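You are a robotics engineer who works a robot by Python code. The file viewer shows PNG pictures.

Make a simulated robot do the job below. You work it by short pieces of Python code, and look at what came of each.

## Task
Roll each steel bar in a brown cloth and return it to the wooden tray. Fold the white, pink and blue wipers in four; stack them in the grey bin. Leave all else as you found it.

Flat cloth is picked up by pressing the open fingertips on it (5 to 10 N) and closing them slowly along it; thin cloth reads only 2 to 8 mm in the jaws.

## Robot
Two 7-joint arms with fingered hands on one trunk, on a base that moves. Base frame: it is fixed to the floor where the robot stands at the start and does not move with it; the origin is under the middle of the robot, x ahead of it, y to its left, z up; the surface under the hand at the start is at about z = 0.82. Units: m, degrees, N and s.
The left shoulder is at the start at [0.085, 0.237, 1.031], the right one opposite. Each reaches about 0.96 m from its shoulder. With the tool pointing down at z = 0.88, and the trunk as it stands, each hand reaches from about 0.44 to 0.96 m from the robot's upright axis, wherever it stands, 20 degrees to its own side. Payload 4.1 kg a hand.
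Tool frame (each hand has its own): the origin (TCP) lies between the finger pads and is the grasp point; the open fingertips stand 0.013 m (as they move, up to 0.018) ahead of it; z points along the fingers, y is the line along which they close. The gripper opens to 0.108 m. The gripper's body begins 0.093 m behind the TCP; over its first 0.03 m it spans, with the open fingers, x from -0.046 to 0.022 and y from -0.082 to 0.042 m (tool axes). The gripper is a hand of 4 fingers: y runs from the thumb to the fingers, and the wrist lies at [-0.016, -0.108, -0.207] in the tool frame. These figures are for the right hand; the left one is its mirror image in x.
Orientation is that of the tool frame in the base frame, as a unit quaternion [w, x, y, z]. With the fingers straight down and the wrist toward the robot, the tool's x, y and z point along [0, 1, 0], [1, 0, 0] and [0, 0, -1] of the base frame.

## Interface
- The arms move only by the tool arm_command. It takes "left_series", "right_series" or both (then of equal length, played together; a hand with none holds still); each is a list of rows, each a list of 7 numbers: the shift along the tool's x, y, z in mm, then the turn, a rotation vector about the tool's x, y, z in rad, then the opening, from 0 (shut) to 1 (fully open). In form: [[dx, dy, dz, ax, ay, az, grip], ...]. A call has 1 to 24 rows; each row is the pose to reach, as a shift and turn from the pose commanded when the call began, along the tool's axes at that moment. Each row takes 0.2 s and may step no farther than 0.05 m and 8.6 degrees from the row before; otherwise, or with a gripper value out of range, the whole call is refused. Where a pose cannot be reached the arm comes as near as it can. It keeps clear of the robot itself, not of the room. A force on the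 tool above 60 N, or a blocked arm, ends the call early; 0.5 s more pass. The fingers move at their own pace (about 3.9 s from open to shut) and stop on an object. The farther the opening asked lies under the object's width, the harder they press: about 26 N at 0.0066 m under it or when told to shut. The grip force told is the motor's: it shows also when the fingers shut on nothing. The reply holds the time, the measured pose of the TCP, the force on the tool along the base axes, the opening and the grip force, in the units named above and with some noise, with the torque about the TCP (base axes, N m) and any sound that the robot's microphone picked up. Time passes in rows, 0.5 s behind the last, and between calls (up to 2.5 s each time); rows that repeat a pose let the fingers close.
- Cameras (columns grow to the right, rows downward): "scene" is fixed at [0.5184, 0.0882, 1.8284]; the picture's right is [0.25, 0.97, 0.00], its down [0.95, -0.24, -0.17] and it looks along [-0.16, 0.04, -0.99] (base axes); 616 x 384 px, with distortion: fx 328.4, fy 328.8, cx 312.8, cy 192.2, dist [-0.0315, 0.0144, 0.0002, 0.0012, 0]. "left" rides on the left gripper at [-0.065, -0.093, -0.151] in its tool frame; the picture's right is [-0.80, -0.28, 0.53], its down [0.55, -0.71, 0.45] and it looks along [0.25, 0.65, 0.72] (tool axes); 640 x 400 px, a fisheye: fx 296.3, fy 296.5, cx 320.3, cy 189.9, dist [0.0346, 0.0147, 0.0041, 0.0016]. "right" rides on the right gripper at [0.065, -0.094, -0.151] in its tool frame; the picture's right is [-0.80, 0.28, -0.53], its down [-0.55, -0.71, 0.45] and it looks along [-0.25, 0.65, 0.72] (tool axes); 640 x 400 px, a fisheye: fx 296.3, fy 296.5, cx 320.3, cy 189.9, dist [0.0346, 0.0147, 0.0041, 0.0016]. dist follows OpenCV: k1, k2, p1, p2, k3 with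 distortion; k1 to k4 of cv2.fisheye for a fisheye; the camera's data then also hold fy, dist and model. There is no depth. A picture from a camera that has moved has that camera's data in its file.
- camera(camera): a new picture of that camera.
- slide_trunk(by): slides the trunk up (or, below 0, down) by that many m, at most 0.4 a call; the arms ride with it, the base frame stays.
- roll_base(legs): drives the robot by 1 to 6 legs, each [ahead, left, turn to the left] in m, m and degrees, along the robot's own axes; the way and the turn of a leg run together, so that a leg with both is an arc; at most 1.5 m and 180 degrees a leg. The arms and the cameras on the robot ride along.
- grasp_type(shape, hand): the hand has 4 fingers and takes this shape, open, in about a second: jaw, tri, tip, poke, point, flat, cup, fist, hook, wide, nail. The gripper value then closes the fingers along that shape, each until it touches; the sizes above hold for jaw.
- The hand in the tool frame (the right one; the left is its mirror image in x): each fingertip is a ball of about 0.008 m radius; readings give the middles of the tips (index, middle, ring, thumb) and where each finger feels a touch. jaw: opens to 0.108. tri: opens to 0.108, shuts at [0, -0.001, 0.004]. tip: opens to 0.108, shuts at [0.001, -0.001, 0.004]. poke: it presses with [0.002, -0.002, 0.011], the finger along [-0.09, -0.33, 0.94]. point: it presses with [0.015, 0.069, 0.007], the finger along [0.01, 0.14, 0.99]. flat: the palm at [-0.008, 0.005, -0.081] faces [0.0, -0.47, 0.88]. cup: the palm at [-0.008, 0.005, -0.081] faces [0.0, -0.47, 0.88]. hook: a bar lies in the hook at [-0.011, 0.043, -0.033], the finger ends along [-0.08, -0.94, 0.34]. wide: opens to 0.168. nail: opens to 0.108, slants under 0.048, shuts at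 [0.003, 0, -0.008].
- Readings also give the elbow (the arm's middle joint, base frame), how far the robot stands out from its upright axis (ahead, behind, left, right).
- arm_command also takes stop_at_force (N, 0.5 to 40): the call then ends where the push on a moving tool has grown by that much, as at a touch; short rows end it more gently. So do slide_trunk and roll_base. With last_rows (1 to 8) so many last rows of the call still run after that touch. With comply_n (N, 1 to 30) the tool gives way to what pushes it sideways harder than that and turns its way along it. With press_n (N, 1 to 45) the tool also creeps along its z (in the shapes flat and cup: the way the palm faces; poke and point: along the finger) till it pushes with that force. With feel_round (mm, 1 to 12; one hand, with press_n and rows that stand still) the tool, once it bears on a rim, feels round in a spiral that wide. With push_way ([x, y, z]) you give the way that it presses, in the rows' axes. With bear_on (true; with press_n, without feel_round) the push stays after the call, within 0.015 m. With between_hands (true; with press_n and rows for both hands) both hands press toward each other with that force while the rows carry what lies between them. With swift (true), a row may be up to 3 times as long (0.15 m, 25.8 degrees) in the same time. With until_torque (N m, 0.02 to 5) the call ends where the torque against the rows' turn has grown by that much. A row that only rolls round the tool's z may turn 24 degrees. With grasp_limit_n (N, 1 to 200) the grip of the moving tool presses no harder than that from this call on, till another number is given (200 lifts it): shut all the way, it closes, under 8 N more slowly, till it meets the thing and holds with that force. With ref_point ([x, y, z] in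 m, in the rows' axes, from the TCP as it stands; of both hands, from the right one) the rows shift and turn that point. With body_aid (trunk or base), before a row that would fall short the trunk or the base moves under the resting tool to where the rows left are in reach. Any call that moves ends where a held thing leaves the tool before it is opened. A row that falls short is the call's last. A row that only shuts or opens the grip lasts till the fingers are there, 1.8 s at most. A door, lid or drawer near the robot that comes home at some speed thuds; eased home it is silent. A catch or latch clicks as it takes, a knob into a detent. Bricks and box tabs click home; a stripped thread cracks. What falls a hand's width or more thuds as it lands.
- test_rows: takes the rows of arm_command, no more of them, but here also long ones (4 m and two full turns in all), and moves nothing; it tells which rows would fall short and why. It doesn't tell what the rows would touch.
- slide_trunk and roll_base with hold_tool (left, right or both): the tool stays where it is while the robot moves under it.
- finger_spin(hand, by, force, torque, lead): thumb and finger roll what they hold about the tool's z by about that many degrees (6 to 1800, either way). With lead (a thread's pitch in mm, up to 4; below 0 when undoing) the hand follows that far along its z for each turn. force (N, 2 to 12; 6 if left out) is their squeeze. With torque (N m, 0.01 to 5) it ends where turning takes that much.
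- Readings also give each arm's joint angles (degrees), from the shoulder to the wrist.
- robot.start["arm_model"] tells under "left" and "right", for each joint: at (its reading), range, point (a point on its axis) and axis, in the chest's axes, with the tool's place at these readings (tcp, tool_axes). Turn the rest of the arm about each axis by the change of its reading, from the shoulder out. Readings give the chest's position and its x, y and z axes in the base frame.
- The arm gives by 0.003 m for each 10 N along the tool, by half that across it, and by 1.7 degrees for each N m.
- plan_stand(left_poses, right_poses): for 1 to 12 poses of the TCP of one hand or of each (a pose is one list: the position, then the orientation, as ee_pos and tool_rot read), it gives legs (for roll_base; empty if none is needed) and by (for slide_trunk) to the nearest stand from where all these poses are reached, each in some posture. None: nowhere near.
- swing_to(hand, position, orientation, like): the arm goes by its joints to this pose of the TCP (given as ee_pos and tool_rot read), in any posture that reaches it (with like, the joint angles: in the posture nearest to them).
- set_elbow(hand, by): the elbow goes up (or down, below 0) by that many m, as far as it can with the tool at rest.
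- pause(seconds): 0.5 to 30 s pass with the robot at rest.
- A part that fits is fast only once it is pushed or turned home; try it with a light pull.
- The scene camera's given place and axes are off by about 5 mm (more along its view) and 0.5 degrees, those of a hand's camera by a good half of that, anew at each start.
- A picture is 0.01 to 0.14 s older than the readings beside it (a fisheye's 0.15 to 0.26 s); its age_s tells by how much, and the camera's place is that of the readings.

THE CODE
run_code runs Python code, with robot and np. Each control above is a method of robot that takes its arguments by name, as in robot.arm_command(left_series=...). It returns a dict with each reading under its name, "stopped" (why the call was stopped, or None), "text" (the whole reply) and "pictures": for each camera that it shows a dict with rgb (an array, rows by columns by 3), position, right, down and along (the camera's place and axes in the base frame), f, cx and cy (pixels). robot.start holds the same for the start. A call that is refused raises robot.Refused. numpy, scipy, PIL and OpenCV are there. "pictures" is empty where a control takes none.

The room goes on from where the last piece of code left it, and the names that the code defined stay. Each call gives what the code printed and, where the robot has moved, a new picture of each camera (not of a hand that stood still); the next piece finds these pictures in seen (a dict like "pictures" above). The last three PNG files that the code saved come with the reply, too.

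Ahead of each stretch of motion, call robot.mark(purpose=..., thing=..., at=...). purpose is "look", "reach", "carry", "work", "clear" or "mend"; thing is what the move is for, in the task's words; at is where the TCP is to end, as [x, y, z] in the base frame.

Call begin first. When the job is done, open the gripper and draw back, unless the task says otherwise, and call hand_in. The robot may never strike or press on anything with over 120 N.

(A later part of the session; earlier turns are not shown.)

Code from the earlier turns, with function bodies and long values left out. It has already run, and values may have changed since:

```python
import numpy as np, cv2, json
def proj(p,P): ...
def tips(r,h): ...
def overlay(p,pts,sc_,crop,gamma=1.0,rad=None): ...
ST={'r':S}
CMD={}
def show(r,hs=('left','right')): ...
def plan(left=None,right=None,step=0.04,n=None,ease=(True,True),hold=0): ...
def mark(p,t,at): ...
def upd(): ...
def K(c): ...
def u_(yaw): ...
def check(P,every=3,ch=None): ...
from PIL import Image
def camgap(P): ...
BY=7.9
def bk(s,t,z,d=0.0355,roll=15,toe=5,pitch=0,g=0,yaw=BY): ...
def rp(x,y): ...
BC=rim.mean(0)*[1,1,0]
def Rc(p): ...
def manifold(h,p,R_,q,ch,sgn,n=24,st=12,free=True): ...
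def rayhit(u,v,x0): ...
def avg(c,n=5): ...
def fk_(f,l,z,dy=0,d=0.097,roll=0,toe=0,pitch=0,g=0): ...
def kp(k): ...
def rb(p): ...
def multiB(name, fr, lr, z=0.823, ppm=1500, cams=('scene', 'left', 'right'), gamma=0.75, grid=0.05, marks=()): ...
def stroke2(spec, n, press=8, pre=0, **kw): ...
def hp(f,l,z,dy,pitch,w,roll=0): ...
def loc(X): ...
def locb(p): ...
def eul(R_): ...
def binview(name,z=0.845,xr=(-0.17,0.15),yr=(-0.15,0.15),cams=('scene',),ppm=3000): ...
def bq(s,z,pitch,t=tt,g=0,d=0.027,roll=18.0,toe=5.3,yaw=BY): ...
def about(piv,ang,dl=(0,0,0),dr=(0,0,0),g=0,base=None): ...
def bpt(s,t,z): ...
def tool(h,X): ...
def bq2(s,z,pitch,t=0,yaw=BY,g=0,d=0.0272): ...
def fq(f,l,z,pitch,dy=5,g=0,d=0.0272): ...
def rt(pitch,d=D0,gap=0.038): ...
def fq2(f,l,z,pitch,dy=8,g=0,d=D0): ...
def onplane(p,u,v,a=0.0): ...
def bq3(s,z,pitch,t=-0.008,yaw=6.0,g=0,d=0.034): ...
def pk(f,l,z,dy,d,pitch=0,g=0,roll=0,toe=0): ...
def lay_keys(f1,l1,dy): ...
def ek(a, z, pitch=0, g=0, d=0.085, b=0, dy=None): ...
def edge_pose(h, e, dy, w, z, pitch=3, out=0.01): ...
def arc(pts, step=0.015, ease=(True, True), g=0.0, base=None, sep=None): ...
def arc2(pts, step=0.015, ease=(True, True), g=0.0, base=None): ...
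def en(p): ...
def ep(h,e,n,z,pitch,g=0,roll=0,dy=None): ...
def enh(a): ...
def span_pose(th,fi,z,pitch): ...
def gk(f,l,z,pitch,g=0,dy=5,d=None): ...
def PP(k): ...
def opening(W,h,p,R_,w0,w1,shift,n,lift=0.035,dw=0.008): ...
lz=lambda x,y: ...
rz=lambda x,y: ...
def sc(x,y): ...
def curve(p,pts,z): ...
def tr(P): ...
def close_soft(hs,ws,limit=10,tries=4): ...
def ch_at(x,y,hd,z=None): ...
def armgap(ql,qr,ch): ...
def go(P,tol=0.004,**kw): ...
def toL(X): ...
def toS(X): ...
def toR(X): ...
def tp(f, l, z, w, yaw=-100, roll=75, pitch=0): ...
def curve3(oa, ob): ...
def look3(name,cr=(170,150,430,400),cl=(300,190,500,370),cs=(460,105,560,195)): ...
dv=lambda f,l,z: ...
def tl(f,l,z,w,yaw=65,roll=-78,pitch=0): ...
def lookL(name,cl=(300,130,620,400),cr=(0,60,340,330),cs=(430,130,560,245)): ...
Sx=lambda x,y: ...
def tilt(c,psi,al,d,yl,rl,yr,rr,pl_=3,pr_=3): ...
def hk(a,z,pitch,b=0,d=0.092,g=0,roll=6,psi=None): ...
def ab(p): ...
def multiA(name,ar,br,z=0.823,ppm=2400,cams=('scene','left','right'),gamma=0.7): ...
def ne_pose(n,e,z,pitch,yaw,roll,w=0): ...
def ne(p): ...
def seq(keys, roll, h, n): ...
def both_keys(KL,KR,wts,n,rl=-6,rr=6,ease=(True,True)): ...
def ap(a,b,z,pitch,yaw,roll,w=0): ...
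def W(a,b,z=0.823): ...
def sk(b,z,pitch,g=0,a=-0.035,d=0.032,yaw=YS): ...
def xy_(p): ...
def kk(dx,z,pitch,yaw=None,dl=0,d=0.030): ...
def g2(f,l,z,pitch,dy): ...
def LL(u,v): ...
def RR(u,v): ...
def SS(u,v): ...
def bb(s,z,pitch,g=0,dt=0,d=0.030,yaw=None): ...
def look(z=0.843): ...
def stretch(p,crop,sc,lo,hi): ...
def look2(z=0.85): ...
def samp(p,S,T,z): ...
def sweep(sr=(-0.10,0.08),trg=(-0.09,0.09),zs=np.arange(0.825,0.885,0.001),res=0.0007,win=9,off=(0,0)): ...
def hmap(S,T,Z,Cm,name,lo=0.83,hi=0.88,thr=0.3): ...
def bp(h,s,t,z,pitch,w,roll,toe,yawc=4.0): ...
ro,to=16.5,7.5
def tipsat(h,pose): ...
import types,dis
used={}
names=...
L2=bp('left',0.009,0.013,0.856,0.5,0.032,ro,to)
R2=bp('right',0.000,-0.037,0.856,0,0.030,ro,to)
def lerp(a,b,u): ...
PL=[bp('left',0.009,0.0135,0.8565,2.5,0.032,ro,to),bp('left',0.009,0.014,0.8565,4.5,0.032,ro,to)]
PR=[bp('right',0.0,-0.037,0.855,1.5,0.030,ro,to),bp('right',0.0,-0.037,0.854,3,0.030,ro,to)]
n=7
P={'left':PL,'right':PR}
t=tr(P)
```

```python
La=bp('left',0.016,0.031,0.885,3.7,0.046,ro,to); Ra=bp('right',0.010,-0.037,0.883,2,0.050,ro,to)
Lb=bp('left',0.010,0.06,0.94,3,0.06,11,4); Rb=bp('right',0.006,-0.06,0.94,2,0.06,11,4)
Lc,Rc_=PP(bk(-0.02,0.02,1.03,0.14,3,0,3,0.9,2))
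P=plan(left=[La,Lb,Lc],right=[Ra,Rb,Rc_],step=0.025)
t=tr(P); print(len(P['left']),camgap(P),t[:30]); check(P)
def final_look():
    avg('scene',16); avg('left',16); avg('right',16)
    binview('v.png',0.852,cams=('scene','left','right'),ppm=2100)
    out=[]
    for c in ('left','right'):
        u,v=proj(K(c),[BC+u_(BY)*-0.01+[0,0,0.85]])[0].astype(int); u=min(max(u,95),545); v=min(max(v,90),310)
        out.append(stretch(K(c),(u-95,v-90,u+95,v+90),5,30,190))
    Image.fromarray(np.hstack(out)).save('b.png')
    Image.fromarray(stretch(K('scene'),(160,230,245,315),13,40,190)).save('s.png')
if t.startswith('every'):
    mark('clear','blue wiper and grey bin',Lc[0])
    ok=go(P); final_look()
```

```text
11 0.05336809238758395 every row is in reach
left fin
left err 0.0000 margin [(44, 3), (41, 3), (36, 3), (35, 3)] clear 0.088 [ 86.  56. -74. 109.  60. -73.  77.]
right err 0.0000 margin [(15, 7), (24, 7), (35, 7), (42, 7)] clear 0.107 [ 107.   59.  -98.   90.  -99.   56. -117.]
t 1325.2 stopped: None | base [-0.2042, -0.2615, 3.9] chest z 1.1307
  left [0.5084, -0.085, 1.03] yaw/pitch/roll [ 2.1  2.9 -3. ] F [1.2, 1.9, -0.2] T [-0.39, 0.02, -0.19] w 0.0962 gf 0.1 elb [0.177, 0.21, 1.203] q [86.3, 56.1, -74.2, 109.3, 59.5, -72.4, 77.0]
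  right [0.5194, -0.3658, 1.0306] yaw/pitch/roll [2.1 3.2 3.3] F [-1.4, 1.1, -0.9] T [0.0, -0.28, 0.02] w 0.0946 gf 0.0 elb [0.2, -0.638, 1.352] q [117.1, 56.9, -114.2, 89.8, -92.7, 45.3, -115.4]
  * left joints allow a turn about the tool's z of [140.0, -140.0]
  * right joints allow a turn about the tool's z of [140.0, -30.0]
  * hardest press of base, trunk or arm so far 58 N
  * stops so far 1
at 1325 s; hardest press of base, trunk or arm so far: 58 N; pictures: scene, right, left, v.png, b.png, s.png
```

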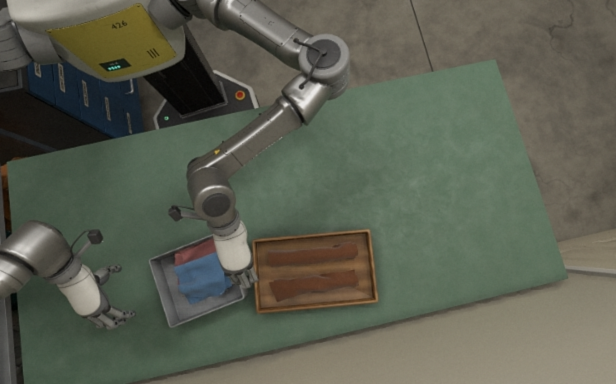

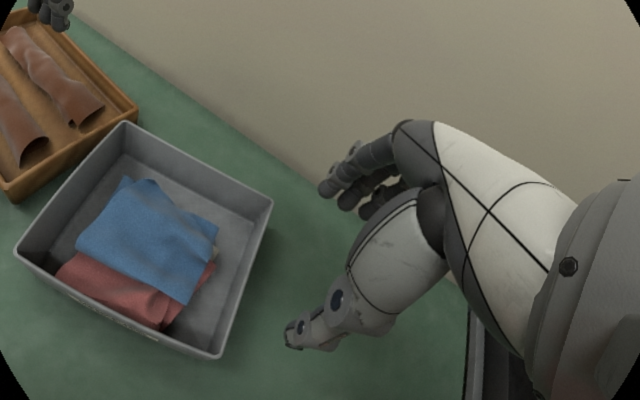

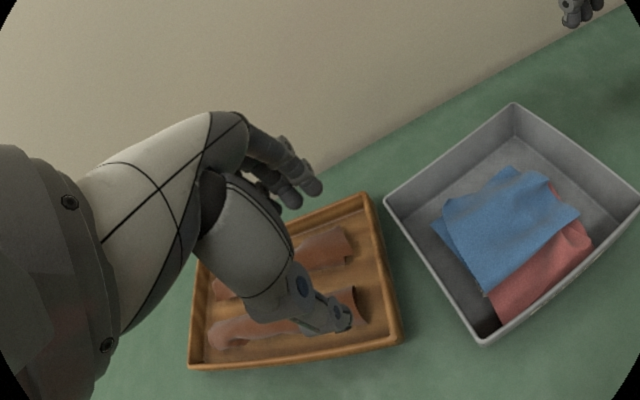

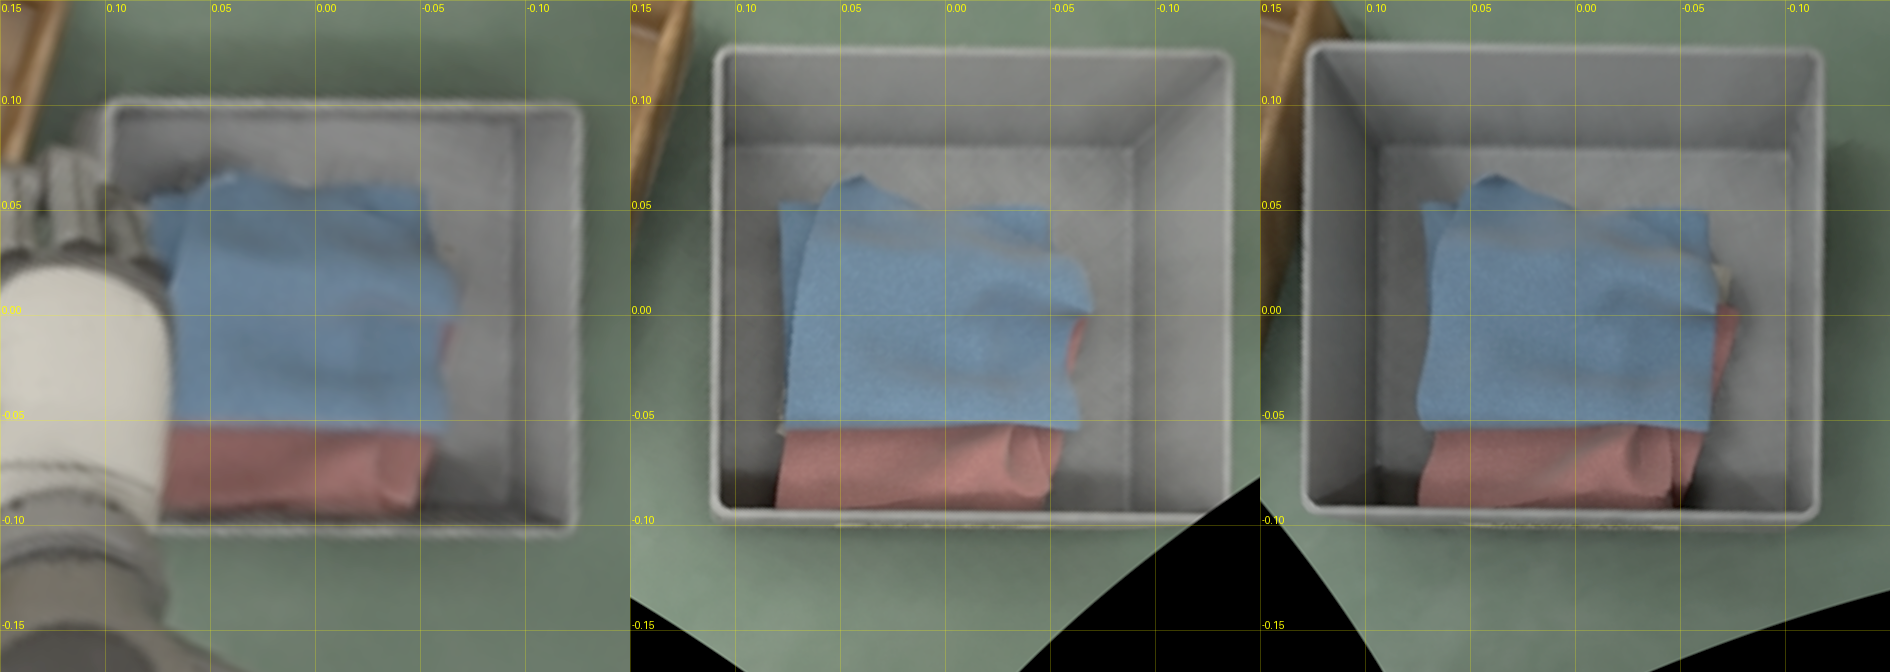

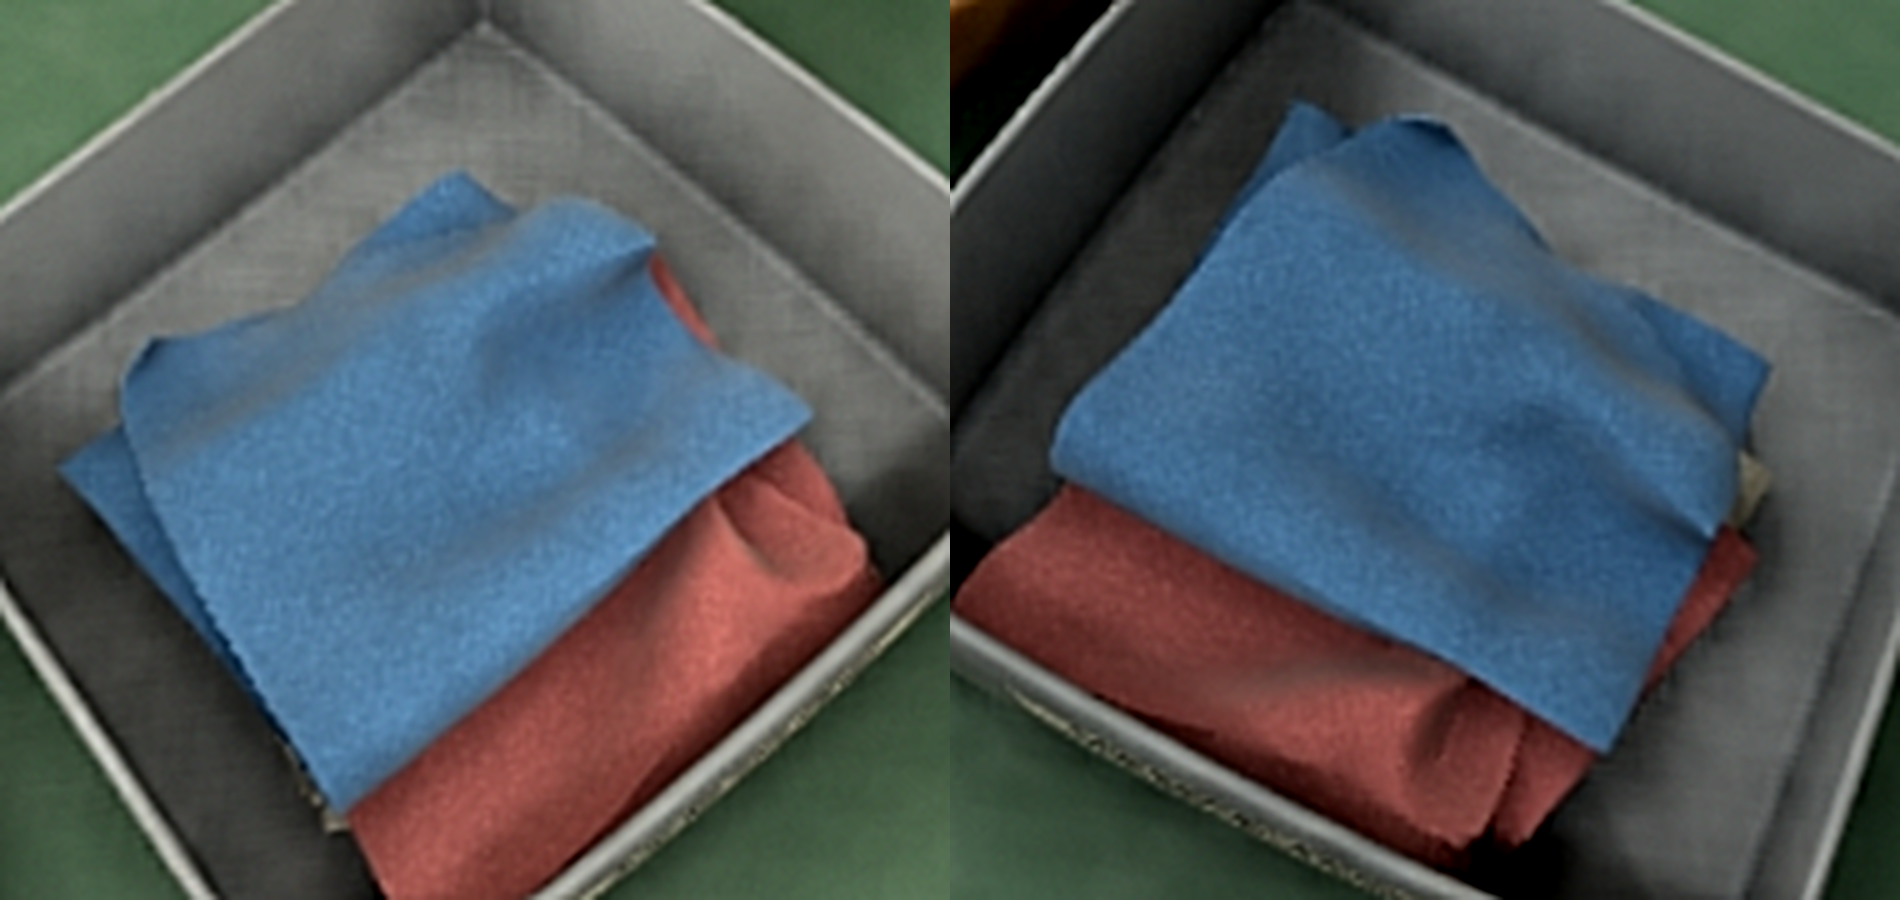

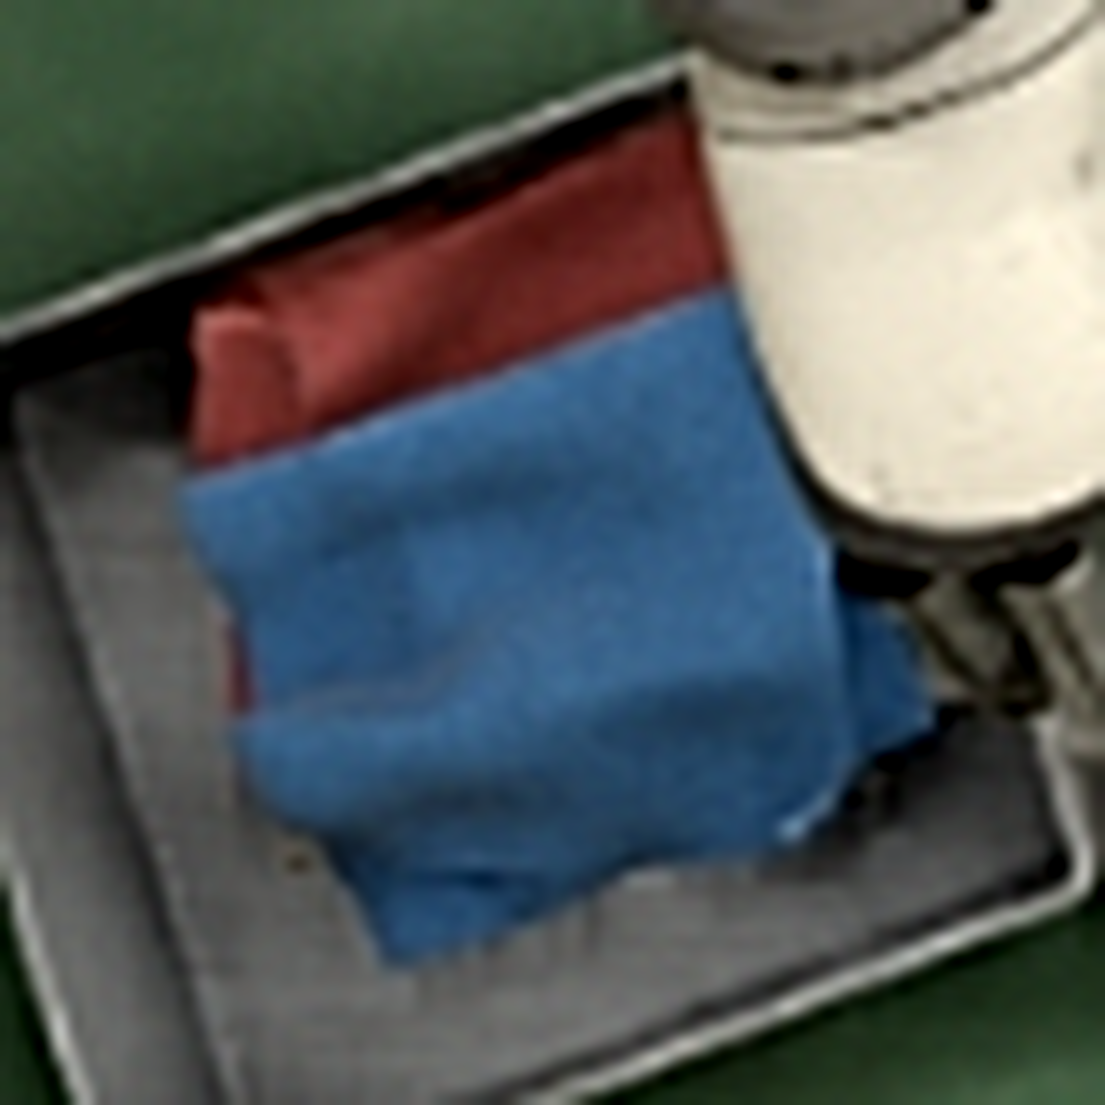

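```python
p0=robot.start['pictures']['scene']
a=cv2.resize(np.array(p0['rgb']),None,fx=2.4,fy=2.4,interpolation=cv2.INTER_CUBIC); b=cv2.resize(K('scene')['rgb'],None,fx=2.4,fy=2.4,interpolation=cv2.INTER_CUBIC)
Image.fromarray(np.vstack([a,b])).save('s.png')
Sg,Tg,Zg,Cg=sweep(off=(0.0004,0),win=6)
ts_=np.arange(0.07,-0.071,-0.01); print('   t ',' '.join('%4d'%round(t_*1000) for t_ in ts_))
for s_ in np.arange(0.06,-0.091,-0.01):
    i_=np.abs(Sg[:,0]-s_).argmin(); print('%4d '%round(s_*1000),' '.join(('%4d'%round((Zg[i_,j]-0.8)*1000) if Cg[i_,j]>0.42 else '   .') for j in [np.abs(Tg[0]-t_).argmin() for t_ in ts_]))
```

```text
t    70   60   50   40   30   20   10    0  -10  -20  -30  -40  -50  -60  -70
  60    40   44   44   46   38   37   31    .    .   25   29   27   28   25    .
  50    40   45   45   41   40   41   38    .    .   39   37   42   28   57    .
  40    28   49    .   55   52    .   25    .    .   43    .   40   43    .    .
  30     .   51   54   56   57   59    .   85   58    .   36    .   48    .    .
  20    51   51   52   54   57   60   61   61   61   60   60   61   61   61   42
  10    48   48   48   49   53   54   58   59   59   53   61   62   63   63    .
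   0    45   45   46   45   46   45   48   50   50   53   43   61   64   61   81
 -10    45   45   46   47   45   44   43   43   44   44   44   77   77   38   48
 -20    46   47   49   49   46   45   43   43   43   44   43   80   40    .   78
 -30    49   51   53   53   53   53   54   54   60   46   45    .    .    .   81
 -40    52   53   53   54   55   56   56   56   57   58   26    .   55   51   49
 -50    32   40   51   53   54   44   56   48   47   58   58   58   57   53   52
 -60    33   35   35   35   34   35   56   56   53   59   84   72   50   44    .
 -70    37   37   36   36   37   37   58   58   61   62   61   53   68   44   58
 -80    40   41   41   41   44   47   57   59   61   60   61   61    .   43   61
 -90    83   56   62   60   52   53   52   51   58   58   69   60   61   67   51
at 1325 s; hardest press of base, trunk or arm so far: 58 N; pictures: s.png
```

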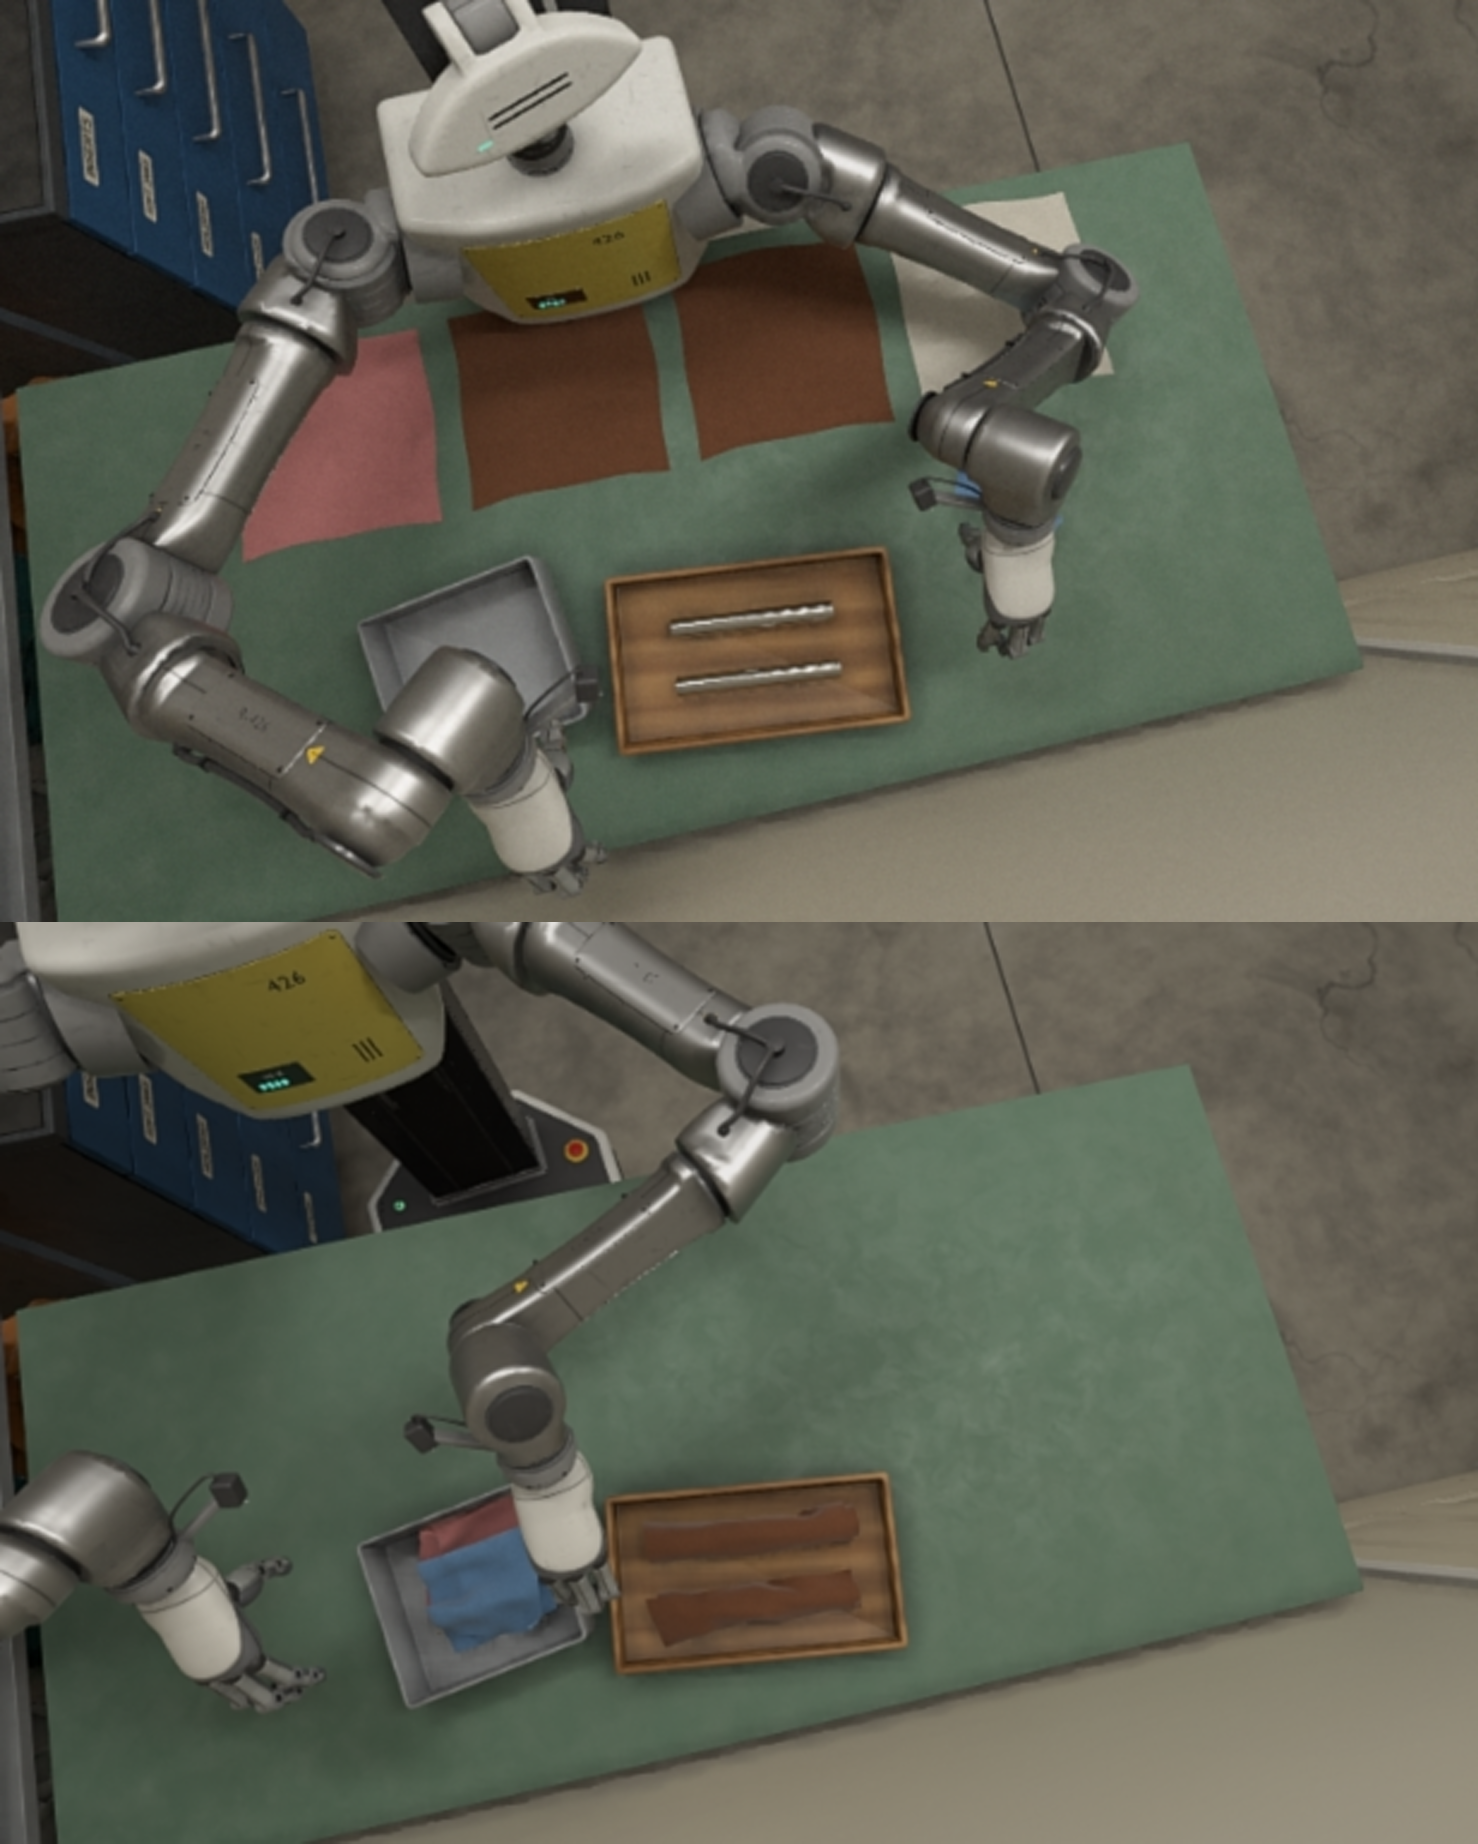

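```python
Lf=hp(0.60,0.17,1.06,0,3,0.108); Rf=hp(0.60,-0.17,1.06,0,3,0.108)
P=plan(left=[Lf],right=[Rf],step=0.03)
t=tr(P); print(len(P['left']),t[:30]); check(P)
if t.startswith('every'):
    mark('clear','hands away from bin and tray',Lf[0])
    ok=go(P)
    avg('scene',12)
    Image.fromarray(overlay(K('scene'),[],7,(130,210,400,340),0.8)).save('s.png')
```

```text
7 every row is in reach
left fin
left err 0.0000 margin [(24, 3), (12, 3), (10, 3)] clear 0.255 [ 91.  70. -75. 134.  64. -80.  88.]
right err 0.0000 margin [(36, 2), (34, 3), (32, 3)] clear 0.246 [ 115.   70.  -99.  112. -101.   63. -109.]
t 1327.2 stopped: None | base [-0.2041, -0.2615, 3.9] chest z 1.1273
  left [0.3821, -0.0498, 1.0601] yaw/pitch/roll [ 3.6  2.9 -0.3] F [3.1, 1.4, -0.7] T [-0.25, 0.46, -0.1] w 0.1072 gf 0.0 elb [0.11, 0.268, 1.237] q [88.8, 70.3, -71.8, 133.6, 63.8, -81.3, 86.4]
  right [0.406, -0.39, 1.0602] yaw/pitch/roll [4.1 3.3 0.1] F [0.3, 0.7, -0.1] T [0.06, -0.15, -0.14] w 0.1054 gf 0.1 elb [0.136, -0.686, 1.389] q [127.7, 67.2, -115.6, 111.5, -97.2, 52.7, -107.0]
  * left joints allow a turn about the tool's z of [240.0, -140.0]
  * right joints allow a turn about the tool's z of [310.0, -40.0]
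  * hardest press of base, trunk or arm so far 58 N
  * stops so far 1
at 1327 s; hardest press of base, trunk or arm so far: 58 N; pictures: scene, right, left, s.png
```

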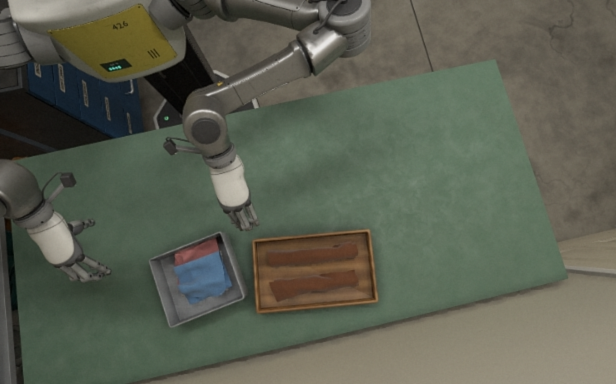

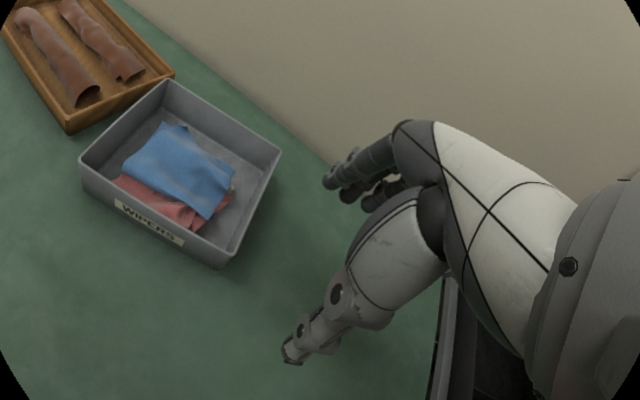

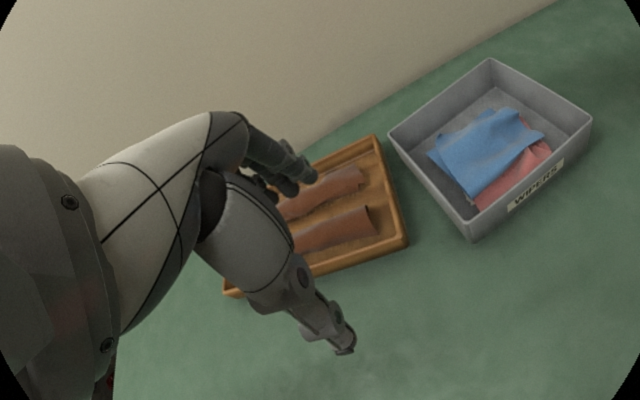

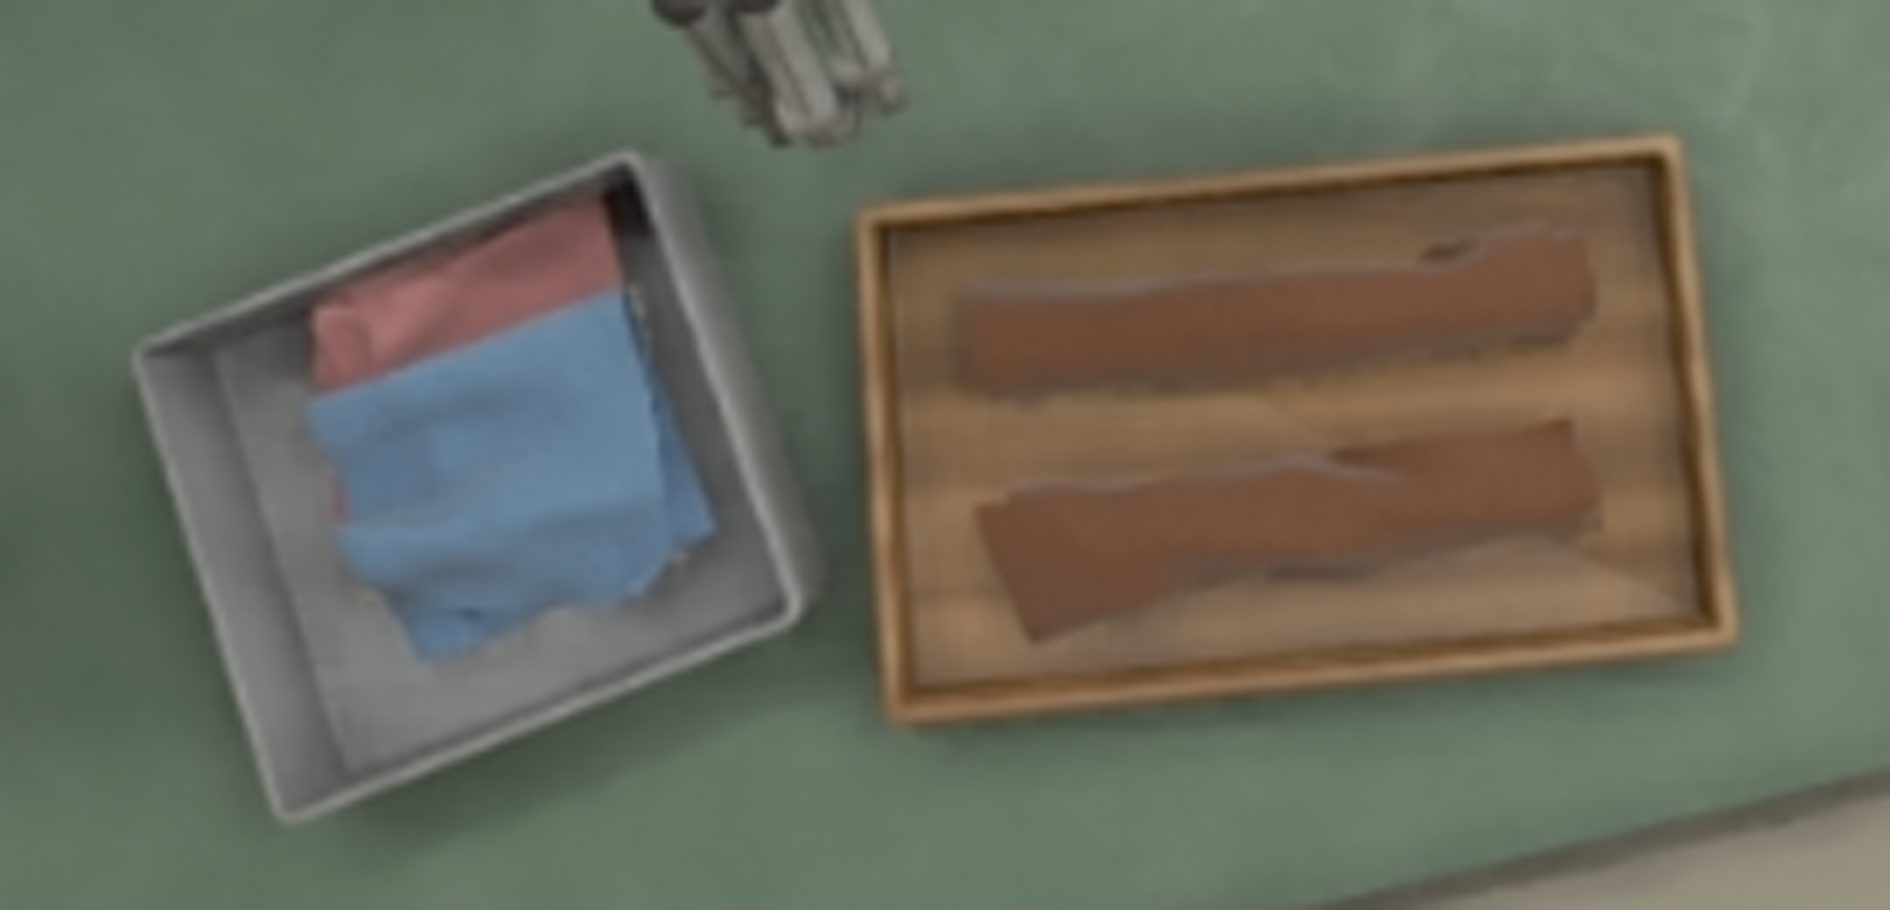

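Request:
hand_in()

```text
Handed in.
```

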